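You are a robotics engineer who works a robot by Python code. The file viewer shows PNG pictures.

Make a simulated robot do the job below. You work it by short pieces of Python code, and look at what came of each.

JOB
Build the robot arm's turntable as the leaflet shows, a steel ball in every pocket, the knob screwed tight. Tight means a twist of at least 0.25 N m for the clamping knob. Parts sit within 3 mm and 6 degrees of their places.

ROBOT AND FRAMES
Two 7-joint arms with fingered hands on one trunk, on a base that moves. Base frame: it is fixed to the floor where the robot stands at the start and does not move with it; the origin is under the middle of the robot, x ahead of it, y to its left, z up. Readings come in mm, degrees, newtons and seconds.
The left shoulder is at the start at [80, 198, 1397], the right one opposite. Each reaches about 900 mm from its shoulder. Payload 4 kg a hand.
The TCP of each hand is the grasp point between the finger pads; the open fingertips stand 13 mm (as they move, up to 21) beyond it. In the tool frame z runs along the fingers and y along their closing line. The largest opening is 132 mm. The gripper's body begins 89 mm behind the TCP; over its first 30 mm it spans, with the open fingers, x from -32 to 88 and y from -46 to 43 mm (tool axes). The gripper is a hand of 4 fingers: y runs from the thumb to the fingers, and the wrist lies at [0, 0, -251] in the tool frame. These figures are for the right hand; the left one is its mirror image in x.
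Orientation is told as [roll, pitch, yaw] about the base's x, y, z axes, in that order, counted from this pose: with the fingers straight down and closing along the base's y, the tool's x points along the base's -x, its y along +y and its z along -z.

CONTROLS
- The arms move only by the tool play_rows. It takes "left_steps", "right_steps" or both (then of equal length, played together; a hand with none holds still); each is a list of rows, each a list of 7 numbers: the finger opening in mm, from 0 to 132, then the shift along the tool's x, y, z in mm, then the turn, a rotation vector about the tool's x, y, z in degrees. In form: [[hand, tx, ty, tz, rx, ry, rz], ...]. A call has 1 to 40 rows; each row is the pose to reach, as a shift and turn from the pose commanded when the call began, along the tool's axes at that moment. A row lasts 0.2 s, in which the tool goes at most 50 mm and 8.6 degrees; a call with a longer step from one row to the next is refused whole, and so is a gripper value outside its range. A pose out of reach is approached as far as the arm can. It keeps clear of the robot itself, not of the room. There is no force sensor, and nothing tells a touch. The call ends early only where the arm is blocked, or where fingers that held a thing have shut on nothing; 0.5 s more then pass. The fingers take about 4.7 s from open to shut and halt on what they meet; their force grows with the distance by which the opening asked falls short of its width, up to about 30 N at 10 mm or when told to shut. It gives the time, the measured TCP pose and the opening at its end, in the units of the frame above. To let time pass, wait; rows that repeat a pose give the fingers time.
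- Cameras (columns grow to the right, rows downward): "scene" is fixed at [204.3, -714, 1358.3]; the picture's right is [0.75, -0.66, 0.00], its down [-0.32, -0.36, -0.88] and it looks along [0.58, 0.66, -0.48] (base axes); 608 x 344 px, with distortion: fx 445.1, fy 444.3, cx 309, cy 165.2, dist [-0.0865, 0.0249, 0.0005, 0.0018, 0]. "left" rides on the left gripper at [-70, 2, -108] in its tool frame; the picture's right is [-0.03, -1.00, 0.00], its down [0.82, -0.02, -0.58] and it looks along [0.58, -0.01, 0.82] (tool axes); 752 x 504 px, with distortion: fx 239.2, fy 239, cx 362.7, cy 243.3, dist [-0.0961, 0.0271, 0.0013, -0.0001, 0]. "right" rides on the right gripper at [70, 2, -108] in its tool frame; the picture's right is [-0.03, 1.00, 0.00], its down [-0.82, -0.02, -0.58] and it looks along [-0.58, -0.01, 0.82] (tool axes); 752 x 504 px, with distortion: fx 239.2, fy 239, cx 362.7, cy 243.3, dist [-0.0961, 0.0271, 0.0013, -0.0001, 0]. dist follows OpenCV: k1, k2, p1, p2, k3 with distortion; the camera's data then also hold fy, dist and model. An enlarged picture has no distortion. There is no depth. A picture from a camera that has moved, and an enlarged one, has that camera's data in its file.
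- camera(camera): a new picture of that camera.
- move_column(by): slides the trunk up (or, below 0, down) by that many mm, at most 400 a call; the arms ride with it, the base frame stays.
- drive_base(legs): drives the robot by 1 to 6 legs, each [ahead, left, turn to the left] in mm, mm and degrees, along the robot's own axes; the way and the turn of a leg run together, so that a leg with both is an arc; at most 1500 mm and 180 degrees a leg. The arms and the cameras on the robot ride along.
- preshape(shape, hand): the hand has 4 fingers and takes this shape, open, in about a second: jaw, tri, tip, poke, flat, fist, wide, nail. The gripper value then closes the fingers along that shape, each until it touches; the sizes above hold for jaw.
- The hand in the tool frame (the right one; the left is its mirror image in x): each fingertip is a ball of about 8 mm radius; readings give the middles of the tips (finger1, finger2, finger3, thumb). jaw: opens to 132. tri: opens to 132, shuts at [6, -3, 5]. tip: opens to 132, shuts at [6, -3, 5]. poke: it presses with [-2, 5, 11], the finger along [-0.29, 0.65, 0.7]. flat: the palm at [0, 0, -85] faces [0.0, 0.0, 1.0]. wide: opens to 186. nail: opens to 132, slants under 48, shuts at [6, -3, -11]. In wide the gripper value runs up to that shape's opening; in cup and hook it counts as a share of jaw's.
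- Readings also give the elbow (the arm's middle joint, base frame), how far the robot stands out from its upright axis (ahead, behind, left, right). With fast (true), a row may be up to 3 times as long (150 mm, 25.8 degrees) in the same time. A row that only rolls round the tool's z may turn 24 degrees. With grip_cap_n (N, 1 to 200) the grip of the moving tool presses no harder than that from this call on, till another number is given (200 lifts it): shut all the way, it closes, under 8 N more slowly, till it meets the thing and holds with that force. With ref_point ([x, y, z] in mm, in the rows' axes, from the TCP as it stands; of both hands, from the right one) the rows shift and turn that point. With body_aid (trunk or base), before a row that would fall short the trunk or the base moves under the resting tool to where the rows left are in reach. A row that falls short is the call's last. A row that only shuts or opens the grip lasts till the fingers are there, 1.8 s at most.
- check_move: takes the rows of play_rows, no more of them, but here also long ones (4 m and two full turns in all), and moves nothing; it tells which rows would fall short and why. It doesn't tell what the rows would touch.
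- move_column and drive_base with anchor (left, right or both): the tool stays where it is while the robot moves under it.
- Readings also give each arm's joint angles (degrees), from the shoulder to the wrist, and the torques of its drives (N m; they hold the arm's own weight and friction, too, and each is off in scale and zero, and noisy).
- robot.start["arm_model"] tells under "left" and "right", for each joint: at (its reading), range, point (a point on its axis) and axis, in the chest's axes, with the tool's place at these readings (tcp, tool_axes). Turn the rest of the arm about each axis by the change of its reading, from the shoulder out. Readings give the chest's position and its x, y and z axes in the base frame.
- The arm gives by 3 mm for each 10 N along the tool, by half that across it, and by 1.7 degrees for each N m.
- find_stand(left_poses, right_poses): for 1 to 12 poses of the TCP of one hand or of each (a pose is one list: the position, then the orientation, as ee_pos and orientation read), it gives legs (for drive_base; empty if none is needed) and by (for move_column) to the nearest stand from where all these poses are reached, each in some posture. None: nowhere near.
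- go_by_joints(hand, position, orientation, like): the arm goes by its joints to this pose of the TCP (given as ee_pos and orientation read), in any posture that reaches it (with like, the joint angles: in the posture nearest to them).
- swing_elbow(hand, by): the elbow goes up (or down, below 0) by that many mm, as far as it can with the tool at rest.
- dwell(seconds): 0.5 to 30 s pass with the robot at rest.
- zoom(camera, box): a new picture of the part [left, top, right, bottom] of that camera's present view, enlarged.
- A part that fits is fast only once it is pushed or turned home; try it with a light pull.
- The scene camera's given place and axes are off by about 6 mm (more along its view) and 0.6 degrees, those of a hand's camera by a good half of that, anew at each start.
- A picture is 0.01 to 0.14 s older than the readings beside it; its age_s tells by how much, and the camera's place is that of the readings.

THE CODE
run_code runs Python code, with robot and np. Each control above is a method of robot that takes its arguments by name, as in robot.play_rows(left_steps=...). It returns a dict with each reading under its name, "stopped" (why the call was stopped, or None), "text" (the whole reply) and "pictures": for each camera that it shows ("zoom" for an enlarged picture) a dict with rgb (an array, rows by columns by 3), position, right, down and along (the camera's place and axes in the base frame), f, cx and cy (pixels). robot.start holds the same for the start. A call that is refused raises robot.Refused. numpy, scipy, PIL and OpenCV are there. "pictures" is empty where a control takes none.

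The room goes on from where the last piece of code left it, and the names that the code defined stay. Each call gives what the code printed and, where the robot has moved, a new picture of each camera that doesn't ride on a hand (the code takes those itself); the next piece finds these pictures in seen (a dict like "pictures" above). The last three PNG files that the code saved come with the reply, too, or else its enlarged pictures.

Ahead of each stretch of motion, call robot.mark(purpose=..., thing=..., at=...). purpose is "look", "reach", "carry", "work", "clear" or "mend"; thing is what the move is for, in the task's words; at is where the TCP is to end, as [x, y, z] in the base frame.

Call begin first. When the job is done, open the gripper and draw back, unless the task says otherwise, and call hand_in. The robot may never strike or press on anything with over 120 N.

Request:
begin()

```text
The code runs in /workdir/runs/start0.
clock: 0.0
left_ee_pos: [384.8, 63.0, 1015.6]
left_orientation: [0.0, 0.1, 0.0]
left_grip_width: 132.0
left_shape: jaw
left_fingertips: [[-18.2, 73.5, 5.0], [17.7, 73.9, 4.8], [18.7, -73.7, 5.1], [-18.3, -73.4, 4.9]]
left_joint angles: [-24.1, -36.1, 79.4, 73.2, 111.3, 157.9, -134.6]
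left_joint torques: [0.84, 5.72, 7.17, 7.96, -0.1, 0.04, 0.06]
left_elbow: [117.5, 180.0, 1164.2]
right_ee_pos: [333.9, -314.9, 986.1]
right_orientation: [0.0, 0.0, 0.0]
right_grip_width: 132.0
right_shape: jaw
right_fingertips: [[18.3, 73.8, 4.6], [-17.5, 74.5, 4.4], [-17.8, -74.6, 4.8], [18.3, -73.4, 5.3]]
right_joint angles: [24.8, -42.2, 66.7, 92.0, 111.1, 158.2, -3.8]
right_joint torques: [0.48, 4.44, 9.36, 5.98, -0.08, -0.03, -0.05]
right_elbow: [72.2, -193.1, 1133.7]
trunk travel left (down, up): [-806.0, 34.0]
robot x, y, heading: [1.4, 1.8, -0.2]
stands out: [478.0, 275.0, 312.0, 398.0]
chest position: [1.5, -1.1, 1396.4]
chest axes: [[1.0, 0.0, -0.001], [0.0, 1.0, 0.0004], [0.001, -0.0004, 1.0]]
at 0 s; pictures: scene
```

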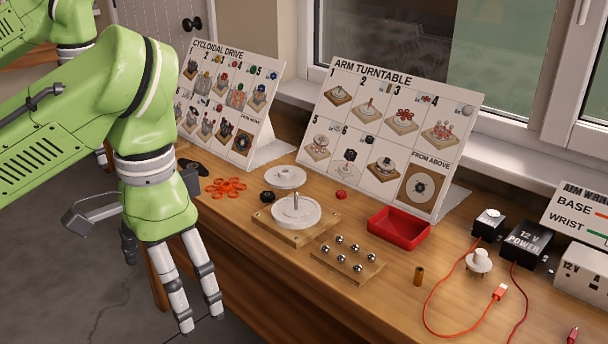

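```python
from PIL import Image
import cv2
def save(p,name,scale=1):
    im=Image.fromarray(p['rgb'])
    if scale!=1: im=im.resize((int(im.width*scale),int(im.height*scale)),Image.LANCZOS)
    im.save(name)
r=robot.zoom(camera='scene',box=[290,50,480,230]); print(r['text']); z=r['pictures']['zoom']; print({k:v for k,v in z.items() if k!='rgb'}, z['rgb'].shape); save(z,'a.png',1.5)
r=robot.zoom(camera='scene',box=[190,150,440,300]); z=r['pictures']['zoom']; save(z,'b.png',1.5)
print(robot.start.keys())
print(robot.start['arm_model'])
```

```text
1.89 times; it has an f, cx and cy of its own
{'position': array([ 204.3, -714. , 1358.3]), 'right': array([ 0.75  , -0.6614,  0.    ]), 'down': array([-0.3184, -0.361 , -0.8765]), 'along': array([ 0.5798,  0.6574, -0.4813]), 'f': 840.1, 'cx': 158.1, 'cy': 221.6, 'age_s': 0.022} (346, 608, 3)
dict_keys(['stopped', 'text', 'clock', 'left_ee_pos', 'left_orientation', 'left_grip_width', 'left_shape', 'left_fingertips', 'left_joint angles', 'left_joint torques', 'left_elbow', 'right_ee_pos', 'right_orientation', 'right_grip_width', 'right_shape', 'right_fingertips', 'right_joint angles', 'right_joint torques', 'right_elbow', 'trunk travel left (down, up)', 'robot x, y, heading', 'stands out', 'chest position', 'chest axes', 'pictures', 'arm_model'])
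{'left': {'at': [-24.12, -36.12, 79.36, 73.17, 111.29, 157.95, -134.59], 'range': [[-107.0, 107.0], [-66.0, 124.0], [-26.0, 95.0], [2.0, 147.0], [-164.0, 164.0], [-164.0, 164.0], [-172.0, 172.0]], 'point': [[78.5, 198.1, 100.2], [78.6, 198.1, 0.1], [-11.6, 238.5, -135.6], [117.4, 180.7, -233.1], [211.9, 138.4, -221.8], [381.4, 62.5, -129.3], [381.4, 62.5, -199.3]], 'axis': [[-0.001, 0.0004, 1.0], [-0.4087, -0.9127, 0.0], [-0.4087, -0.9127, 0.0], [-0.4087, -0.9127, 0.0], [-0.8169, 0.3658, -0.4459], [-0.6085, 0.6169, 0.4992], [-0.0011, 0.0005, 1.0]], 'slides': [False, False, False, False, False, False, False], 'tcp': [381.6, 62.4, -380.7], 'tool_axes': [[-1.0, 0.0, -0.0011], [0.0, 1.0, -0.0005], [0.0011, -0.0005, -1.0]]}, 'right': {'at': [24.82, -42.2, 66.72, 92.0, 111.05, 158.22, -3.77], 'range': [[-107.0, 107.0], [-66.0, 124.0], [-26.0, 95.0], [2.0, 147.0], [-164.0, 164.0], [-164.0, 164.0], [-172.0, 172.0]], 'point': [[78.5, -196.9, 100.3], [78.6, -197.0, 0.3], [-23.7, -149.7, -124.2], [69.5, -192.7, -262.0], [163.4, -236.1, -250.5], [331.8, -314.0, -157.7], [331.9, -314.1, -227.7]], 'axis': [[0.001, -0.0004, -1.0], [-0.4198, -0.9076, 0.0], [-0.4198, -0.9076, 0.0], [-0.4198, -0.9076, 0.0], [0.8117, -0.3754, 0.4474], [0.8647, -0.0572, -0.499], [0.0014, -0.0004, -1.0]], 'slides': [False, False, False, False, False, False, False], 'tcp': [332.1, -314.1, -409.0], 'tool_axes': [[-1.0, 0.0001, -0.0014], [0.0001, 1.0, -0.0004], [0.0014, -0.0004, -1.0]]}}
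at 0 s; pictures: a.png, b.png
```

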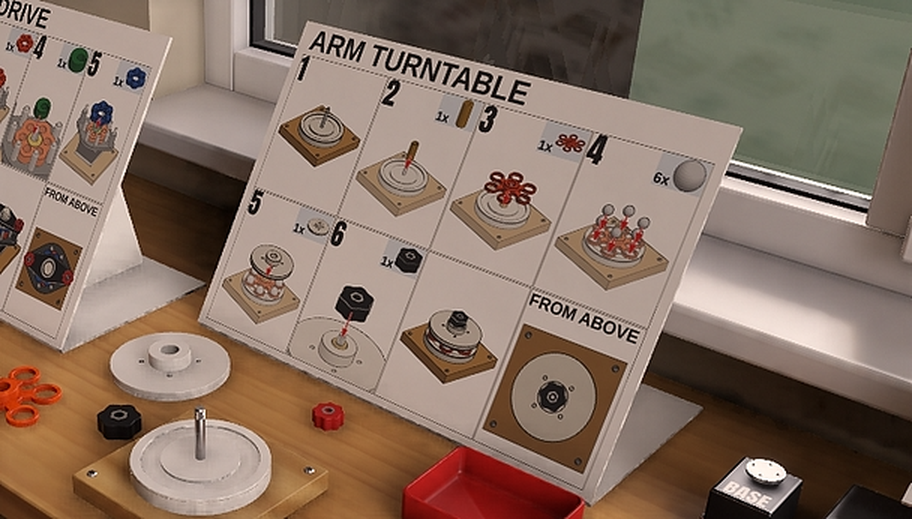

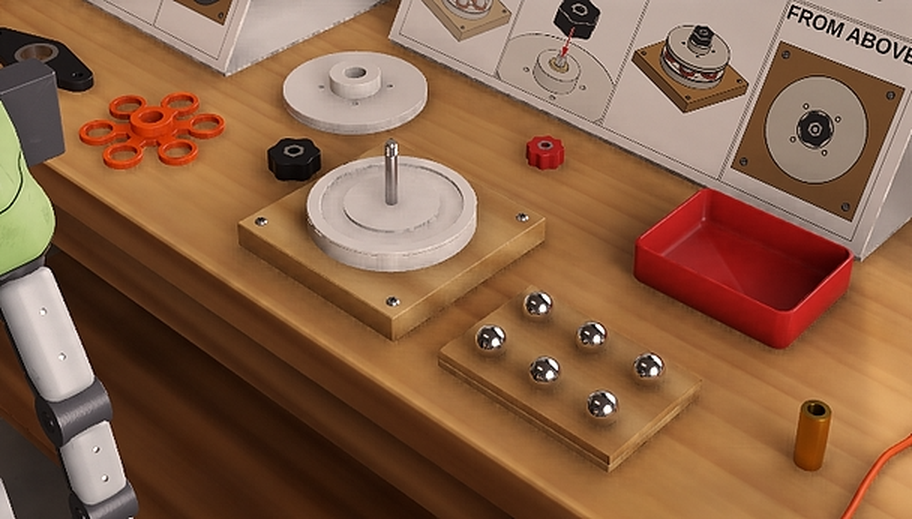

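```python
def zm(cam,box,name=None,scale=1.5):
    z=robot.zoom(camera=cam,box=box)['pictures']['zoom']
    if name: save(z,name,scale)
    return z
zm('scene',[315,60,405,130],'a.png',2)
zm('scene',[380,80,480,160],'b.png',2)
zm('scene',[295,115,385,190],'c.png',2)
```

```text
at 0 s; pictures: a.png, b.png, c.png
```

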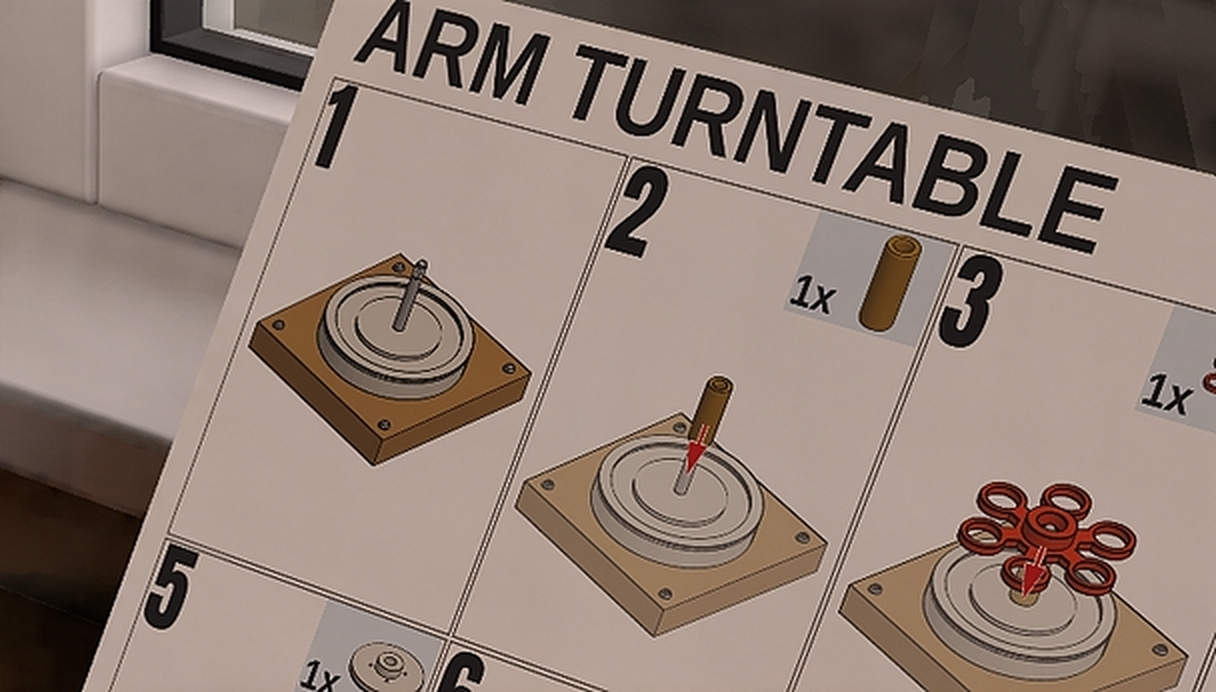

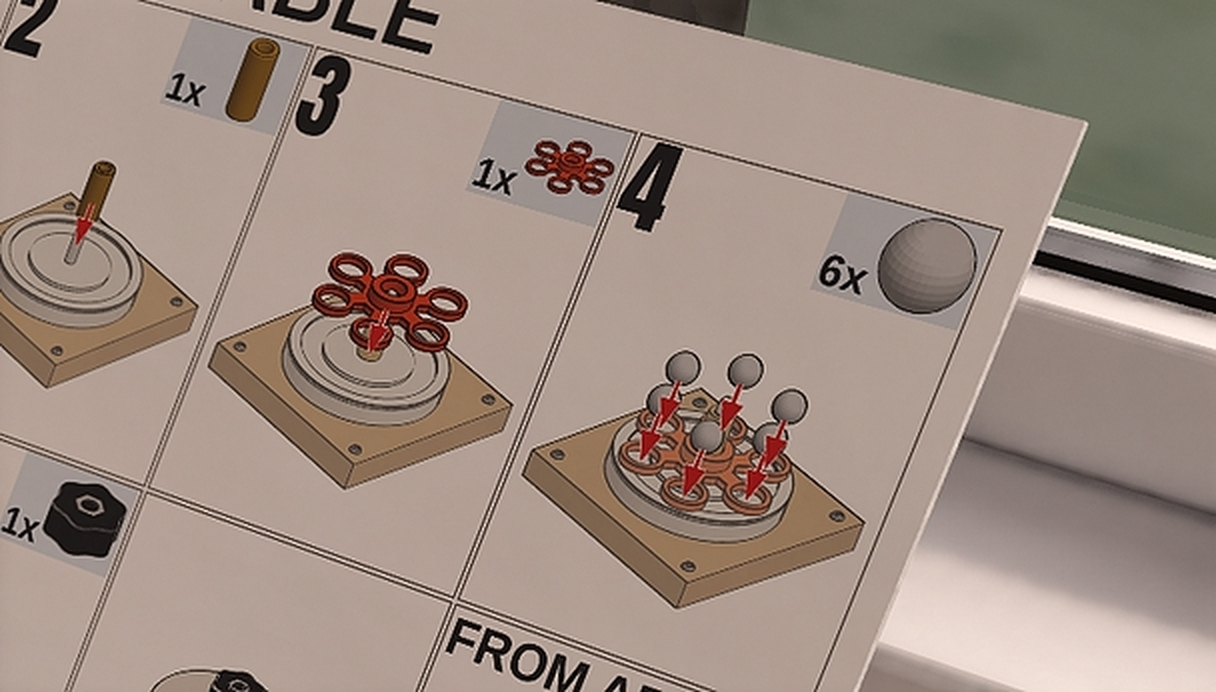

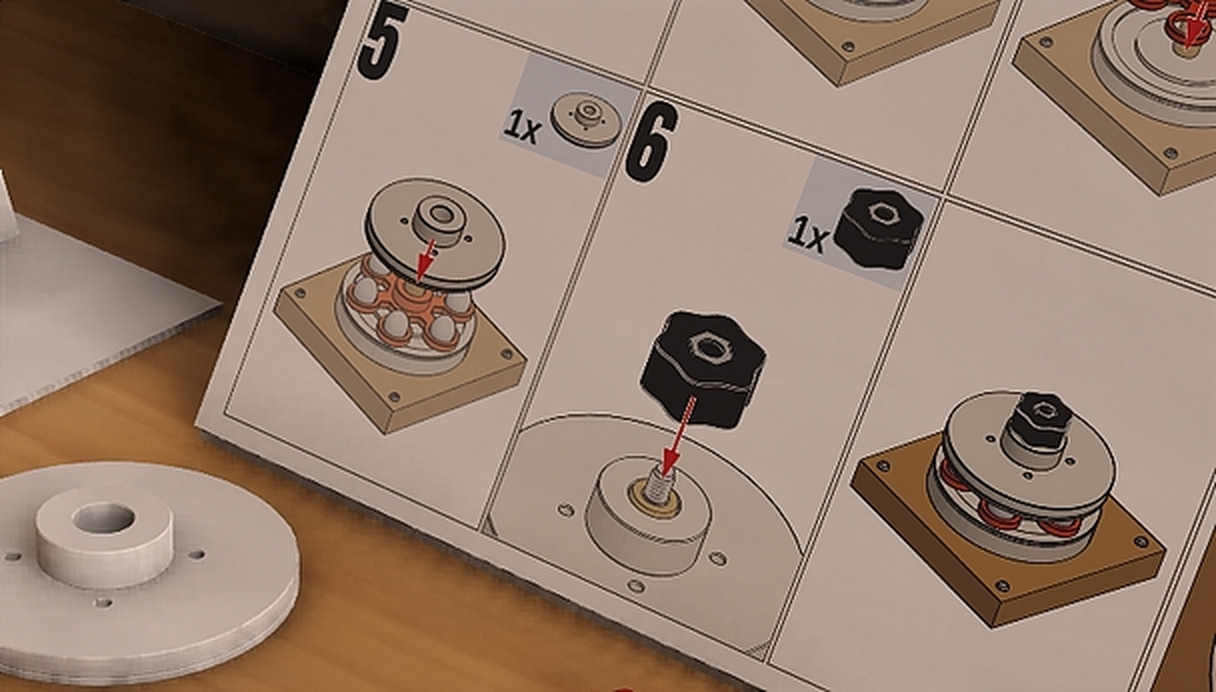

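```python
zm('scene',[355,140,460,220],'a.png',2)
pl=robot.camera(camera='left')['pictures']['left']; save(pl,'b.png',1.5)
pr=robot.camera(camera='right')['pictures']['right']; save(pr,'c.png',1.5)
for p in (pl,pr): print({k:v for k,v in p.items() if k!='rgb'})
```

```text
{'position': array([ 452.8,   63.2, 1121.8]), 'right': array([ 0.0245, -0.9997, -0.0011]), 'down': array([-0.815 , -0.0205,  0.579 ]), 'along': array([-0.5789, -0.0133, -0.8153]), 'f': 239.2, 'cx': 362.7, 'cy': 243.3, 'fy': 239.0, 'dist': array([-0.0961,  0.0271,  0.0013, -0.0001,  0.    ]), 'model': 'radial', 'age_s': 0.035}
{'position': array([ 263.7, -314.2, 1095.5]), 'right': array([2.520e-02, 9.997e-01, 1.000e-04]), 'down': array([ 0.816 , -0.0207,  0.5777]), 'along': array([ 0.5775, -0.0145, -0.8163]), 'f': 239.2, 'cx': 362.7, 'cy': 243.3, 'fy': 239.0, 'dist': array([-0.0961,  0.0271,  0.0013, -0.0001,  0.    ]), 'model': 'radial', 'age_s': 0.019}
at 0 s; pictures: a.png, b.png, c.png
```

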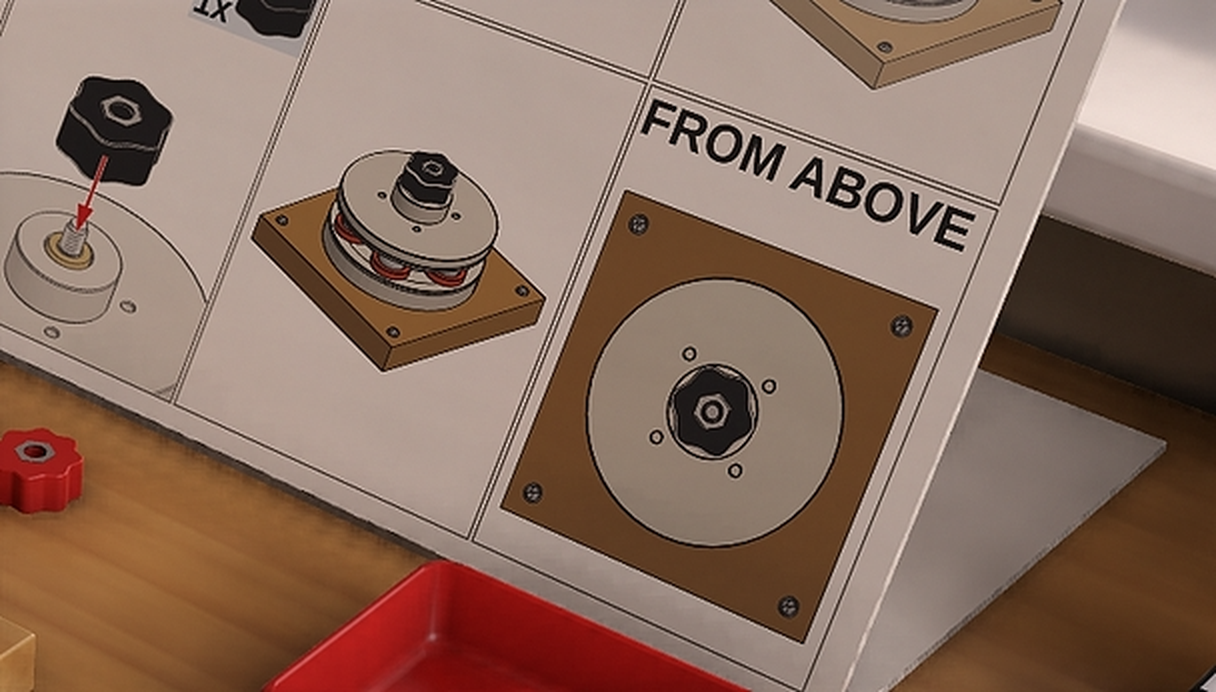

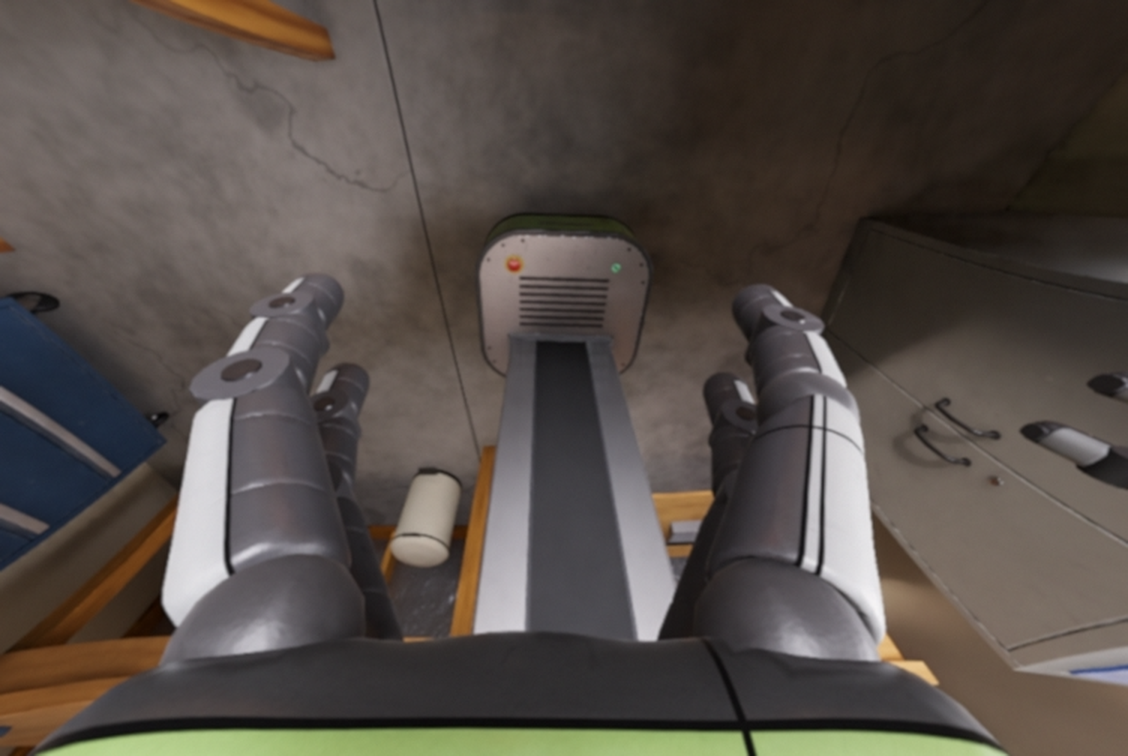

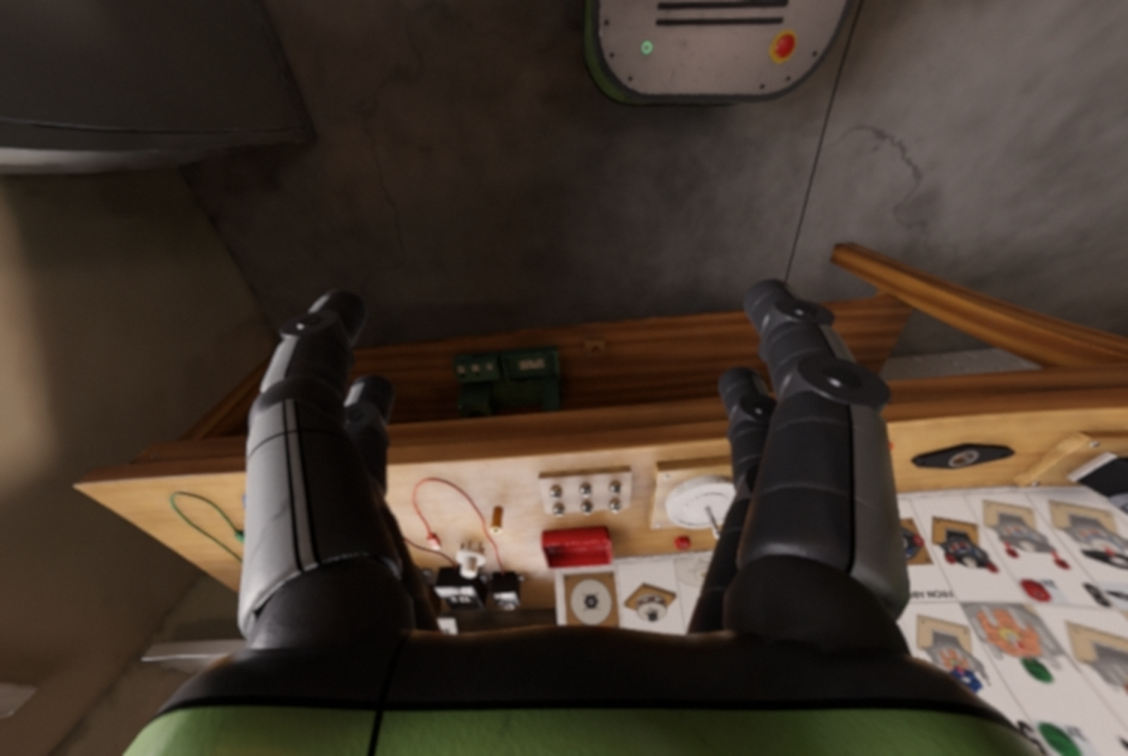

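```python
import pickle
from scipy.spatial.transform import Rotation as Rot
from scipy.optimize import least_squares
np.set_printoptions(precision=2,suppress=True,linewidth=150)
def meta(p): return {k:v for k,v in p.items() if k!='rgb'}
def ray(p,u,v):
    fx=p['f']; fy=p.get('fy',fx)
    if 'dist' in p:
        K=np.array([[fx,0,p['cx']],[0,fy,p['cy']],[0,0,1]])
        x,y=cv2.undistortPointsIter(np.array([[[u,v]]],float),K,np.array(p['dist'],float),None,None,(3,100,1e-9))[0,0]
    else: x,y=(u-p['cx'])/fx,(v-p['cy'])/fy
    d=x*np.array(p['right'])+y*np.array(p['down'])+np.array(p['along'])
    return np.array(p['position'],float),d/np.linalg.norm(d)
def proj(p,X):
    X=np.atleast_2d(np.array(X,float))-p['position']
    M=np.array([p['right'],p['down'],p['along']]).T
    c=np.linalg.solve(M,X.T).T
    x=c[:,0]/c[:,2]; y=c[:,1]/c[:,2]
    if 'dist' in p:
        k1,k2,p1,p2,k3=p['dist']; r2=x*x+y*y; s=1+k1*r2+k2*r2**2+k3*r2**3
        x,y=x*s+2*p1*x*y+p2*(r2+2*x*x), y*s+p1*(r2+2*y*y)+2*p2*x*y
    return np.squeeze(np.c_[x*p['f']+p['cx'], y*p.get('fy',p['f'])+p['cy']])
def onz(p,u,v,z):
    o,d=ray(p,u,v); return o+d*(z-o[2])/d[2]
def tri(obs):
    A=np.zeros((3,3));b=np.zeros(3);R=[]
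    for p,u,v in obs:
        o,d=ray(p,u,v); M=np.eye(3)-np.outer(d,d); A+=M; b+=M@o; R.append((o,M))
    X=np.linalg.solve(A,b)
    return X,[round(float(np.linalg.norm(M@(X-o))),2) for o,M in R]
R0a=zm('right',[315,305,430,380],'a.png',2); print(meta(R0a),R0a['rgb'].shape)
R0b=zm('right',[410,295,520,375],'b.png',2); print(meta(R0b))
S0a=zm('scene',[305,222,430,292],'c.png',2); print(meta(S0a))
```

```text
{'position': array([ 263.7, -314.2, 1095.5]), 'right': array([0.03, 1.  , 0.  ]), 'down': array([ 0.82, -0.02,  0.58]), 'along': array([ 0.58, -0.01, -0.82]), 'f': 1510.6, 'cx': 311.0, 'cy': -392.0, 'age_s': 0.019} (503, 752, 3)
{'position': array([ 263.7, -314.2, 1095.5]), 'right': array([0.03, 1.  , 0.  ]), 'down': array([ 0.82, -0.02,  0.58]), 'along': array([ 0.58, -0.01, -0.82]), 'f': 1371.4, 'cx': -240.6, 'cy': -298.9, 'age_s': 0.019}
{'position': array([ 204.3, -714. , 1358.3]), 'right': array([ 0.75, -0.66,  0.  ]), 'down': array([-0.32, -0.36, -0.88]), 'along': array([ 0.58,  0.66, -0.48]), 'f': 2141.3, 'cx': 19.5, 'cy': -273.5, 'age_s': 0.022}
at 0 s; pictures: a.png, b.png, c.png
```

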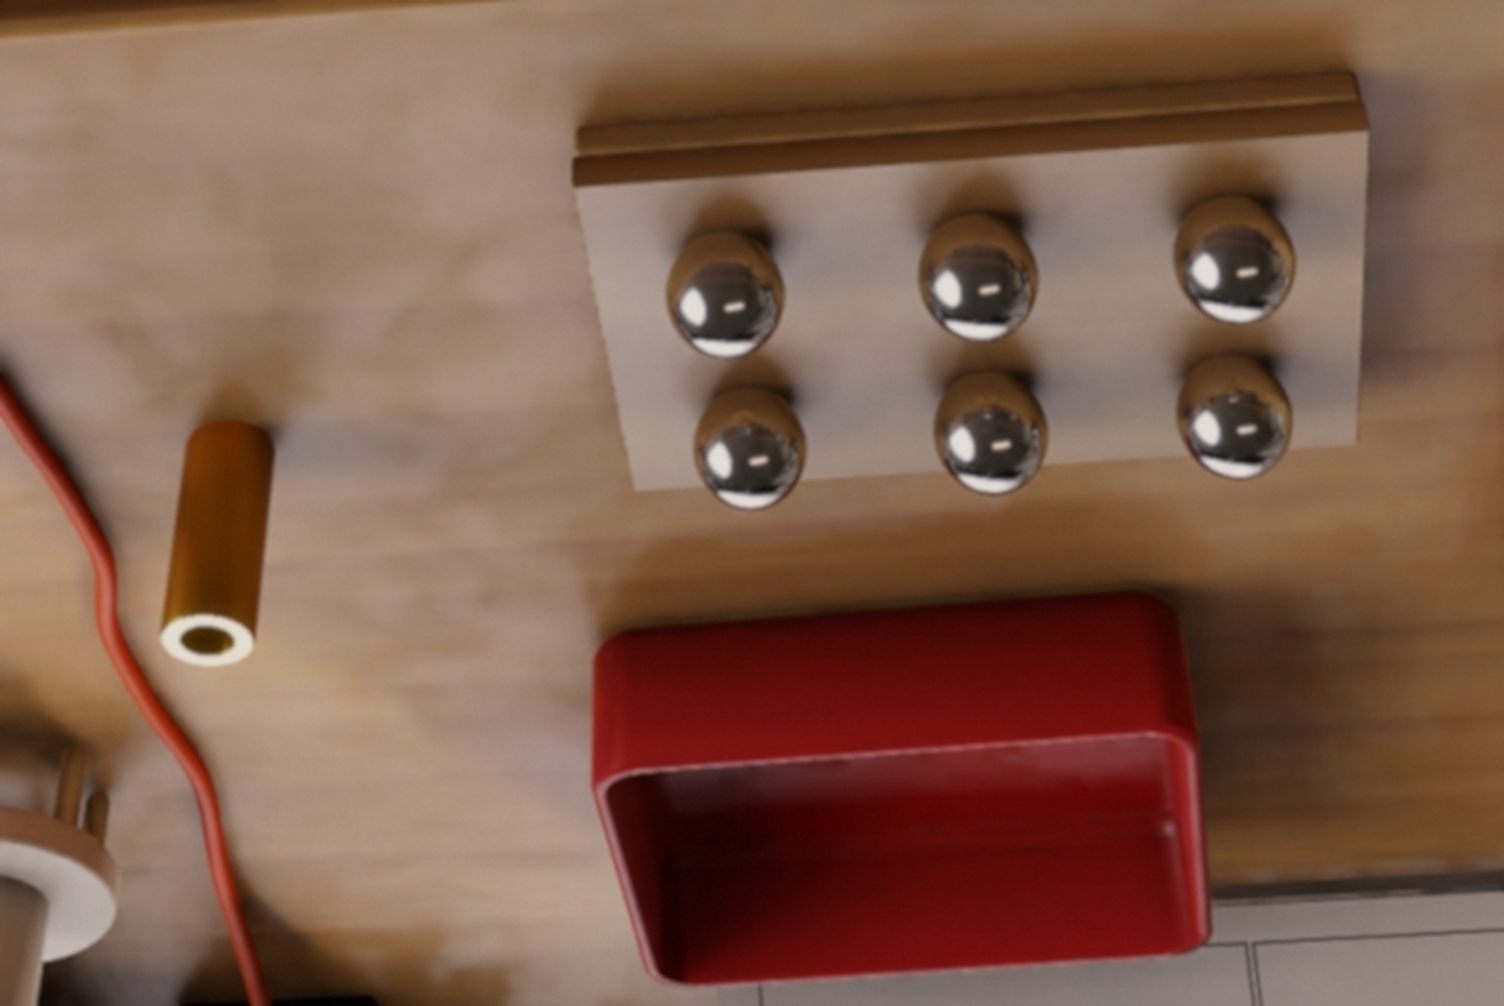

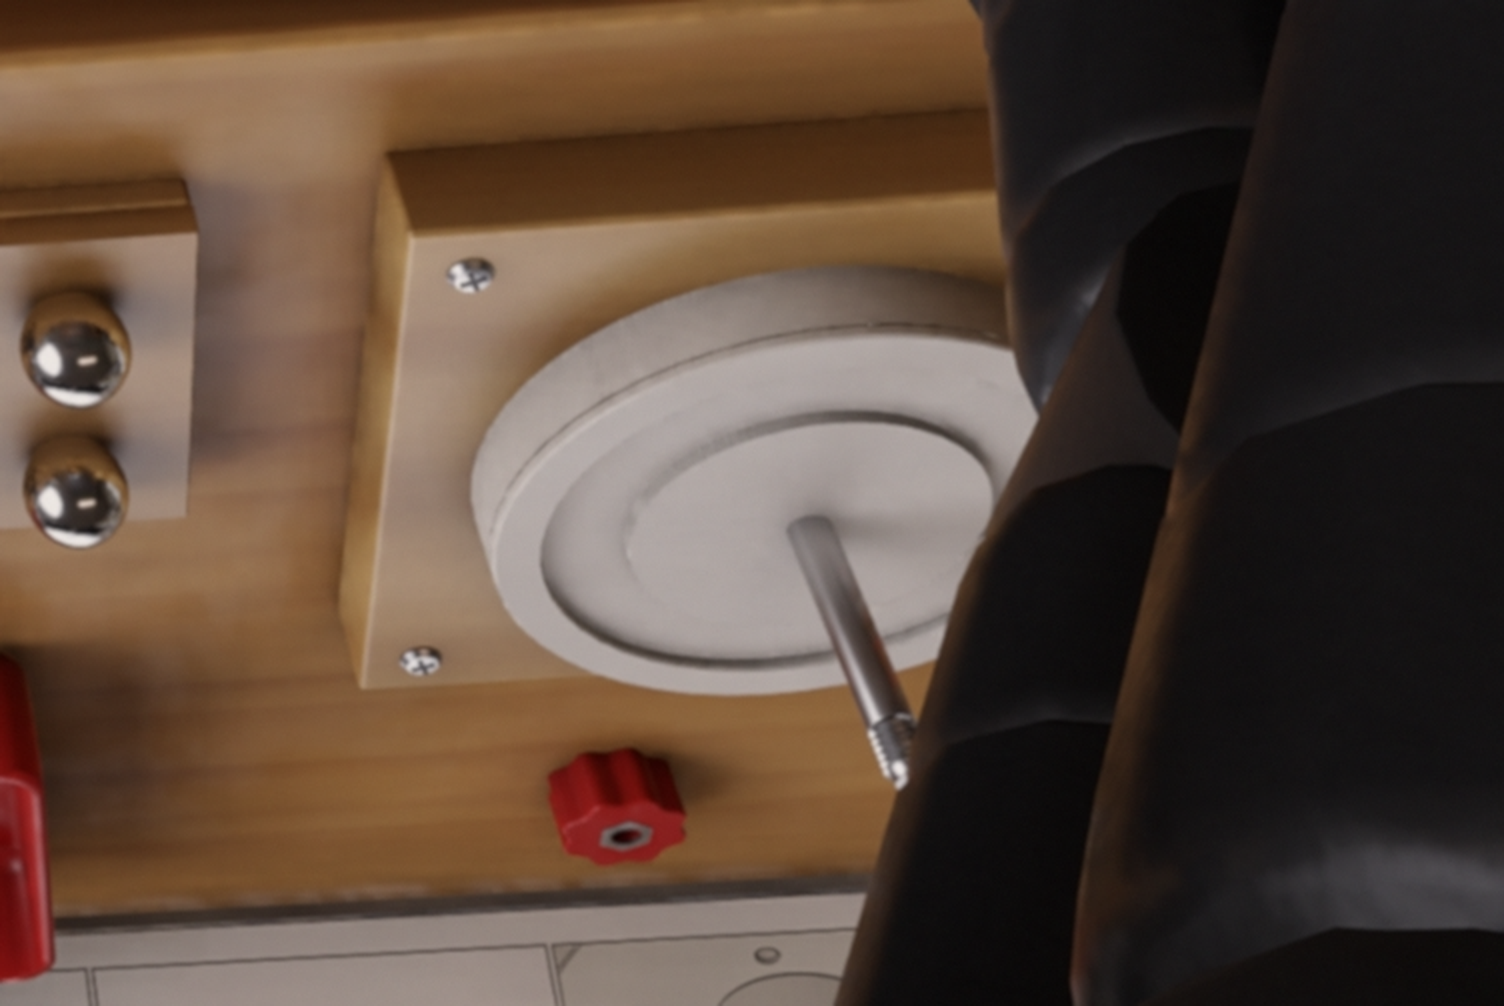

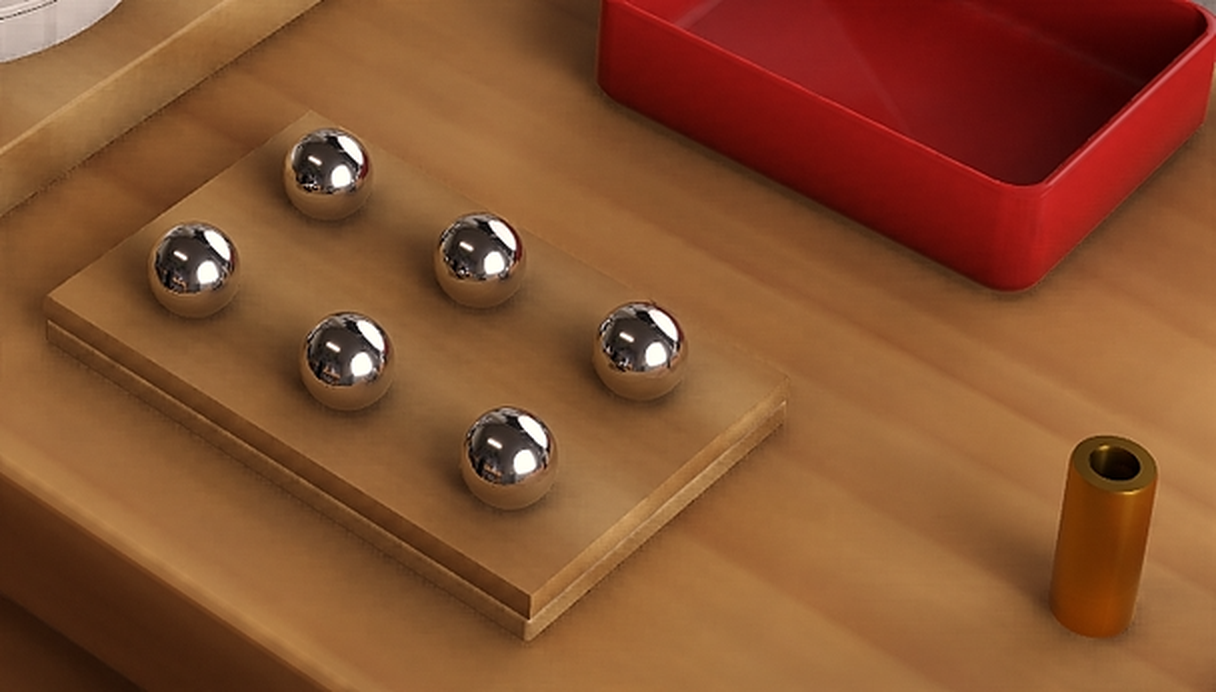

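```python
S0b=zm('scene',[245,186,345,250],'a.png',2); print(meta(S0b))
S0c=zm('scene',[198,165,285,210],'b.png',2); print(meta(S0c))
S0d=zm('scene',[255,157,350,210],'c.png',2); print(meta(S0d))
def h(u,v,s=2): return ((u+.5)/s-.5,(v+.5)/s-.5)
pairs={'b_near_r':((726,294),(509,457)),'b_near_m':((979,277),(346,361)),'b_near_l':((1235,260),(194,270)),
'b_far_r':((750,448),(640,351)),'b_far_m':((991,432),(479,259)),'b_far_l':((1235,416),(328,174)),'sleeve_top':((208,640),(1114,463)),'rackcorner':((574,186),(531,596))}
for k,(a,b) in pairs.items(): print(k,tri([(R0a,*h(*a)),(S0a,*h(*b))]))
```

```text
{'position': array([ 204.3, -714. , 1358.3]), 'right': array([ 0.75, -0.66,  0.  ]), 'down': array([-0.32, -0.36, -0.88]), 'along': array([ 0.58,  0.66, -0.48]), 'f': 2384.2, 'cx': 379.5, 'cy': -112.0, 'age_s': 0.022}
{'position': array([ 204.3, -714. , 1358.3]), 'right': array([ 0.75, -0.66,  0.  ]), 'down': array([-0.32, -0.36, -0.88]), 'along': array([ 0.58,  0.66, -0.48]), 'f': 3079.4, 'cx': 773.8, 'cy': 17.2, 'age_s': 0.022}
{'position': array([ 204.3, -714. , 1358.3]), 'right': array([ 0.75, -0.66,  0.  ]), 'down': array([-0.32, -0.36, -0.88]), 'along': array([ 0.58,  0.66, -0.48]), 'f': 2841.8, 'cx': 345.7, 'cy': 55.4, 'age_s': 0.022}
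b_near_r (array([ 680.44, -308.48,  802.4 ]), [0.52, 0.52])
b_near_m (array([ 676.78, -268.62,  802.4 ]), [0.69, 0.69])
b_near_l (array([ 673.75, -228.62,  802.04]), [0.83, 0.83])
b_far_r (array([ 721.54, -304.84,  802.88]), [0.73, 0.73])
b_far_m (array([ 718.15, -264.91,  802.86]), [0.66, 0.66])
b_far_l (array([ 715.2 , -224.88,  802.34]), [0.81, 0.81])
sleeve_top (array([ 746.65, -395.85,  820.67]), [0.64, 0.64])
rackcorner (array([ 661.72, -332.  ,  795.75]), [0.37, 0.37])
at 0 s; pictures: a.png, b.png, c.png
```

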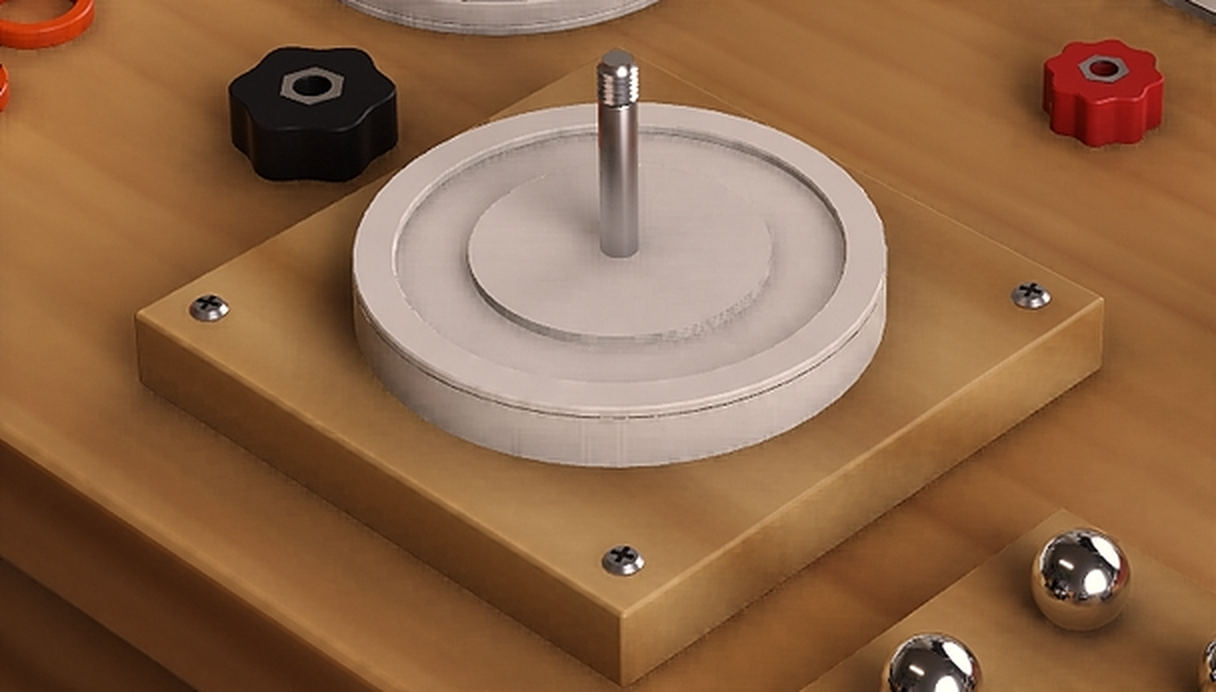

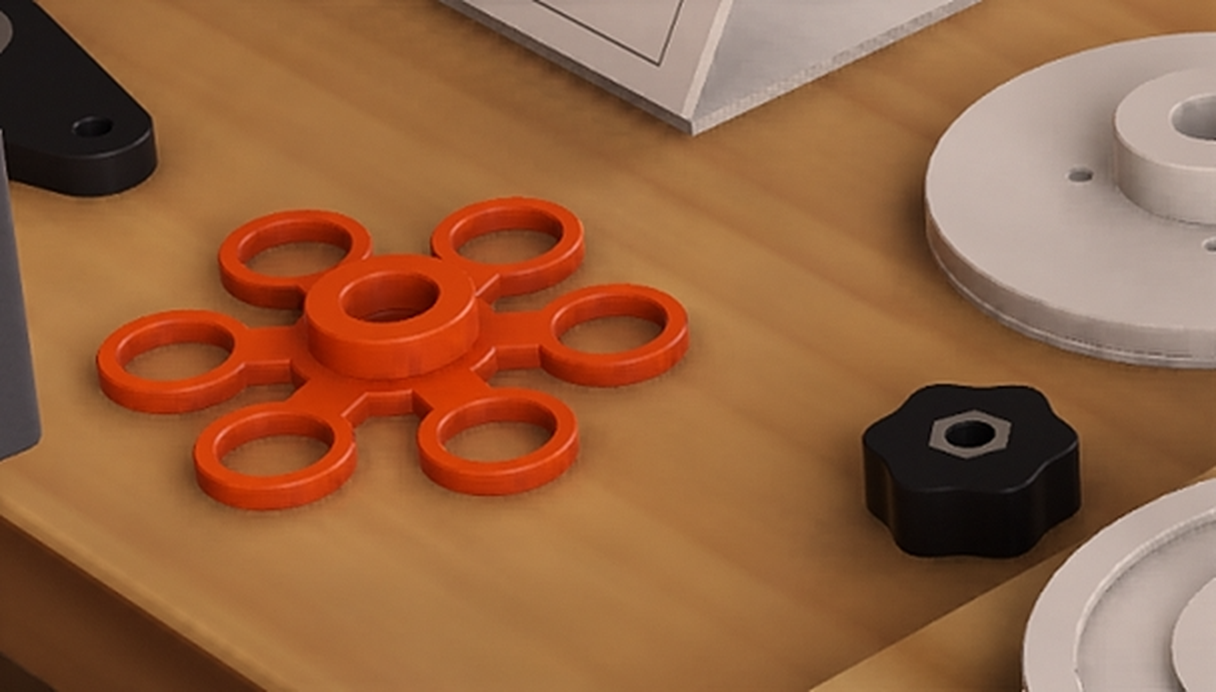

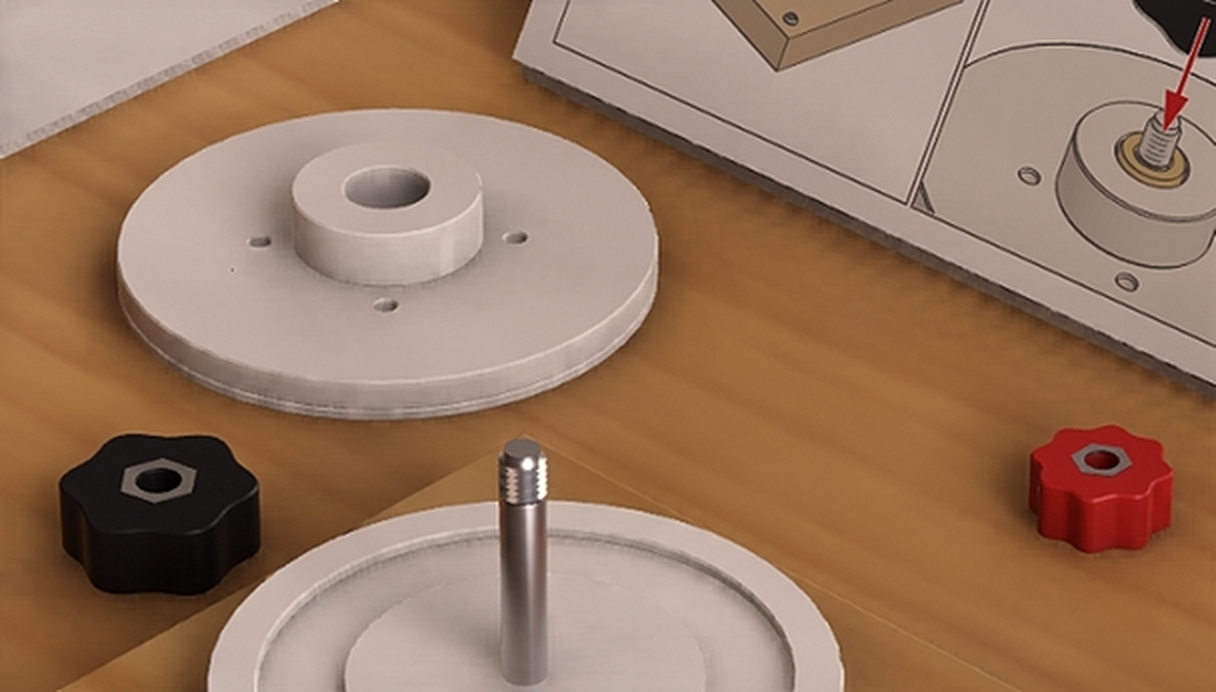

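```python
pairs={'screw_nr':((472,279),(622,555)),'screw_fr':((422,665),(1031,291)),'corner_top':((412,236),(622,615)),'corner_bot':((388,153),(621,686)),'corner_far':((362,688),(1103,298)),'red':((626,834),(1104,67)),'pinbase':((809,530),(619,246)),'pintop':((903,776),(617,57))}
for k,(a,b) in pairs.items(): print(k,tri([(R0b,*h(*a)),(S0b,*h(*b))]))
print('sleeve base',tri([(R0a,*h(231,444)),(S0a,*h(1092,608))]))
def width(p,a,b,z): return np.linalg.norm(onz(p,*h(*a),z)-onz(p,*h(*b),z))
print('sleeve OD',width(S0a,(1070,463),(1158,463),820.7),'ID',width(S0a,(1089,463),(1140,463),820.7))
print('ball',width(S0a,(148,270),(240,270),802.4))
```

```text
screw_nr (array([ 655.55, -163.51,  802.52]), [0.66, 0.66])
screw_fr (array([ 771.87, -153.35,  803.62]), [0.94, 0.94])
corner_top (array([ 646.14, -174.74,  800.49]), [0.95, 0.95])
corner_bot (array([ 646.01, -174.26,  783.4 ]), [0.8, 0.8])
corner_far (array([ 783.18, -162.69,  801.63]), [0.99, 0.99])
red (array([851.  , -95.45, 796.46]), [0.77, 0.77])
pinbase (array([708.3 , -99.68, 816.07]), [1.15, 1.15])
pintop (array([ 707.27, -101.42,  861.11]), [0.36, 0.36])
sleeve base (array([ 747.16, -395.8 ,  784.58]), [0.45, 0.45])
sleeve OD 16.058024370145684 ID 9.306355032698063
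ball 18.41691540117886
at 0 s; pictures: none, as the robot has not moved
```

```python
ZT=783.3
def vert(p,top,bot,zb):
    B=onz(p,*h(*bot),zb); o,d=ray(p,*h(*top))
    t=np.dot(B[:2]-o[:2],d[:2])/np.dot(d[:2],d[:2]); return (o+t*d)[2]-zb
print('cage ring thick',vert(S0c,(275,490),(276,510),ZT),'hub above',vert(S0c,(392,340),(394,380),ZT+4))
print('cage hub',onz(S0c,*h(390,297),ZT+13),width(S0c,(304,300),(476,294),ZT+13),width(S0c,(339,299),(440,296),ZT+13))
for q in [(296,247),(508,235),(615,325),(498,431),(275,445),(172,351)]: print(onz(S0c,*h(*q),ZT+4))
print('ring',width(S0c,(194,447),(357,443),ZT+4),width(S0c,(215,447),(335,443),ZT+4))
print('knob h',vert(S0c,(970,491),(970,556),ZT)); print(onz(S0c,*h(970,433),ZT+14),width(S0c,(862,436),(1081,430),ZT+14))
print('plate h',vert(S0d,(385,383),(386,419),ZT),vert(S0d,(387,235),(388,286),ZT+9))
print(onz(S0d,*h(387,188),ZT+21),width(S0d,(292,188),(483,188),ZT+21),width(S0d,(343,188),(431,188),ZT+21),width(S0d,(117,250),(659,236),ZT+9))
for q in [(259,241),(386,305),(515,237)]: print(onz(S0d,*h(*q),ZT+9))
print('pin d',width(S0d,(500,560),(548,560),840))
print('race',width(S0b,(353,258),(887,252),816),width(S0b,(392,256),(847,250),816),width(S0b,(468,250),(772,248),816))
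print('leaflet foot',onz(S0d,*h(522,78),ZT),onz(S0d,*h(1216,400),ZT))
sc=robot.start['pictures']['scene']
print('edge',onz(sc,250,236,ZT),onz(sc,400,331,ZT))
for nm,q in dict(tl=(335,56),tr=(478,91)).items():
    for z in (950,1000,1050): print(nm,onz(sc,*q,z))
print(onz(sc,437,226,ZT),onz(sc,295,163,ZT))
```

```text
cage ring thick 4.00983367268293 hub above 8.148695376663
cage hub [665.1  116.54 796.3 ] 29.997627554859328 17.63044533209236
[669.1  156.12 787.3 ]
[700.27 134.33 787.3 ]
[697.27  95.21 787.3 ]
[662.49  79.25 787.3 ]
[631.3 100.8 787.3]
[633.82 139.49 787.3 ]
ring 27.800909327122667 20.424269955190056
knob h 12.949873858647265
[714.06  11.97 797.3 ] 36.97455653538084
plate h 8.069001733686605 11.534222598989913
[805.64  58.94 804.3 ] 37.75276793651616 17.393945436719303 107.48471707354956
[786.23  75.82 792.3 ]
[789.58  39.71 792.3 ]
[825.39  43.4  792.3 ]
pin d 7.951214460315978
race 106.6488211354442 90.92842809558246 60.83666591371397
leaflet foot [879.63 106.28 783.3 ] [896.27 -81.86 783.3 ]
edge [601.18 -77.75 783.3 ] [ 638.98 -442.51  783.3 ]
tl [1288.06  378.07  950.  ]
tl [1155.34  244.34 1000.  ]
tl [1022.62  110.61 1050.  ]
tr [1335.31 -144.57  950.  ]
tr [1196.81 -214.3  1000.  ]
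tr [1058.31 -284.03 1050.  ]
[ 923.48 -316.59  783.3 ] [876.74 105.77 783.3 ]
at 0 s; pictures: none, as the robot has not moved
```

```python
RP=[[765,-396,815,0,0,0],[765,-396,930,0,0,0],[726,-100,930,0,0,0],[765,-100,825,0,0,0],[690,-308,805,0,0,0],[735,-225,805,0,0,0]]
LP=[[665,117,798,0,0,0],[807,61,803,0,0,0],[807,61,900,0,0,0],[715,13,797,0,0,0],[708,-100,900,0,0,0],[708,-100,830,0,0,0]]
print(robot.find_stand(left_poses=LP,right_poses=RP)['text'])
print(robot.find_stand(right_poses=RP+LP)['text'])
zm('scene',[55,140,255,344],'a.png',2)
zm('scene',[400,170,608,344],'b.png',2)
```

```text
legs: [[300.0, 0.0, 0.0]]
by: -100.0
legs: [[375.0, 0.0, 0.0], [0.0, 0.0, 15.0]]
by: 0.0
at 0 s; pictures: scene, a.png, b.png
```

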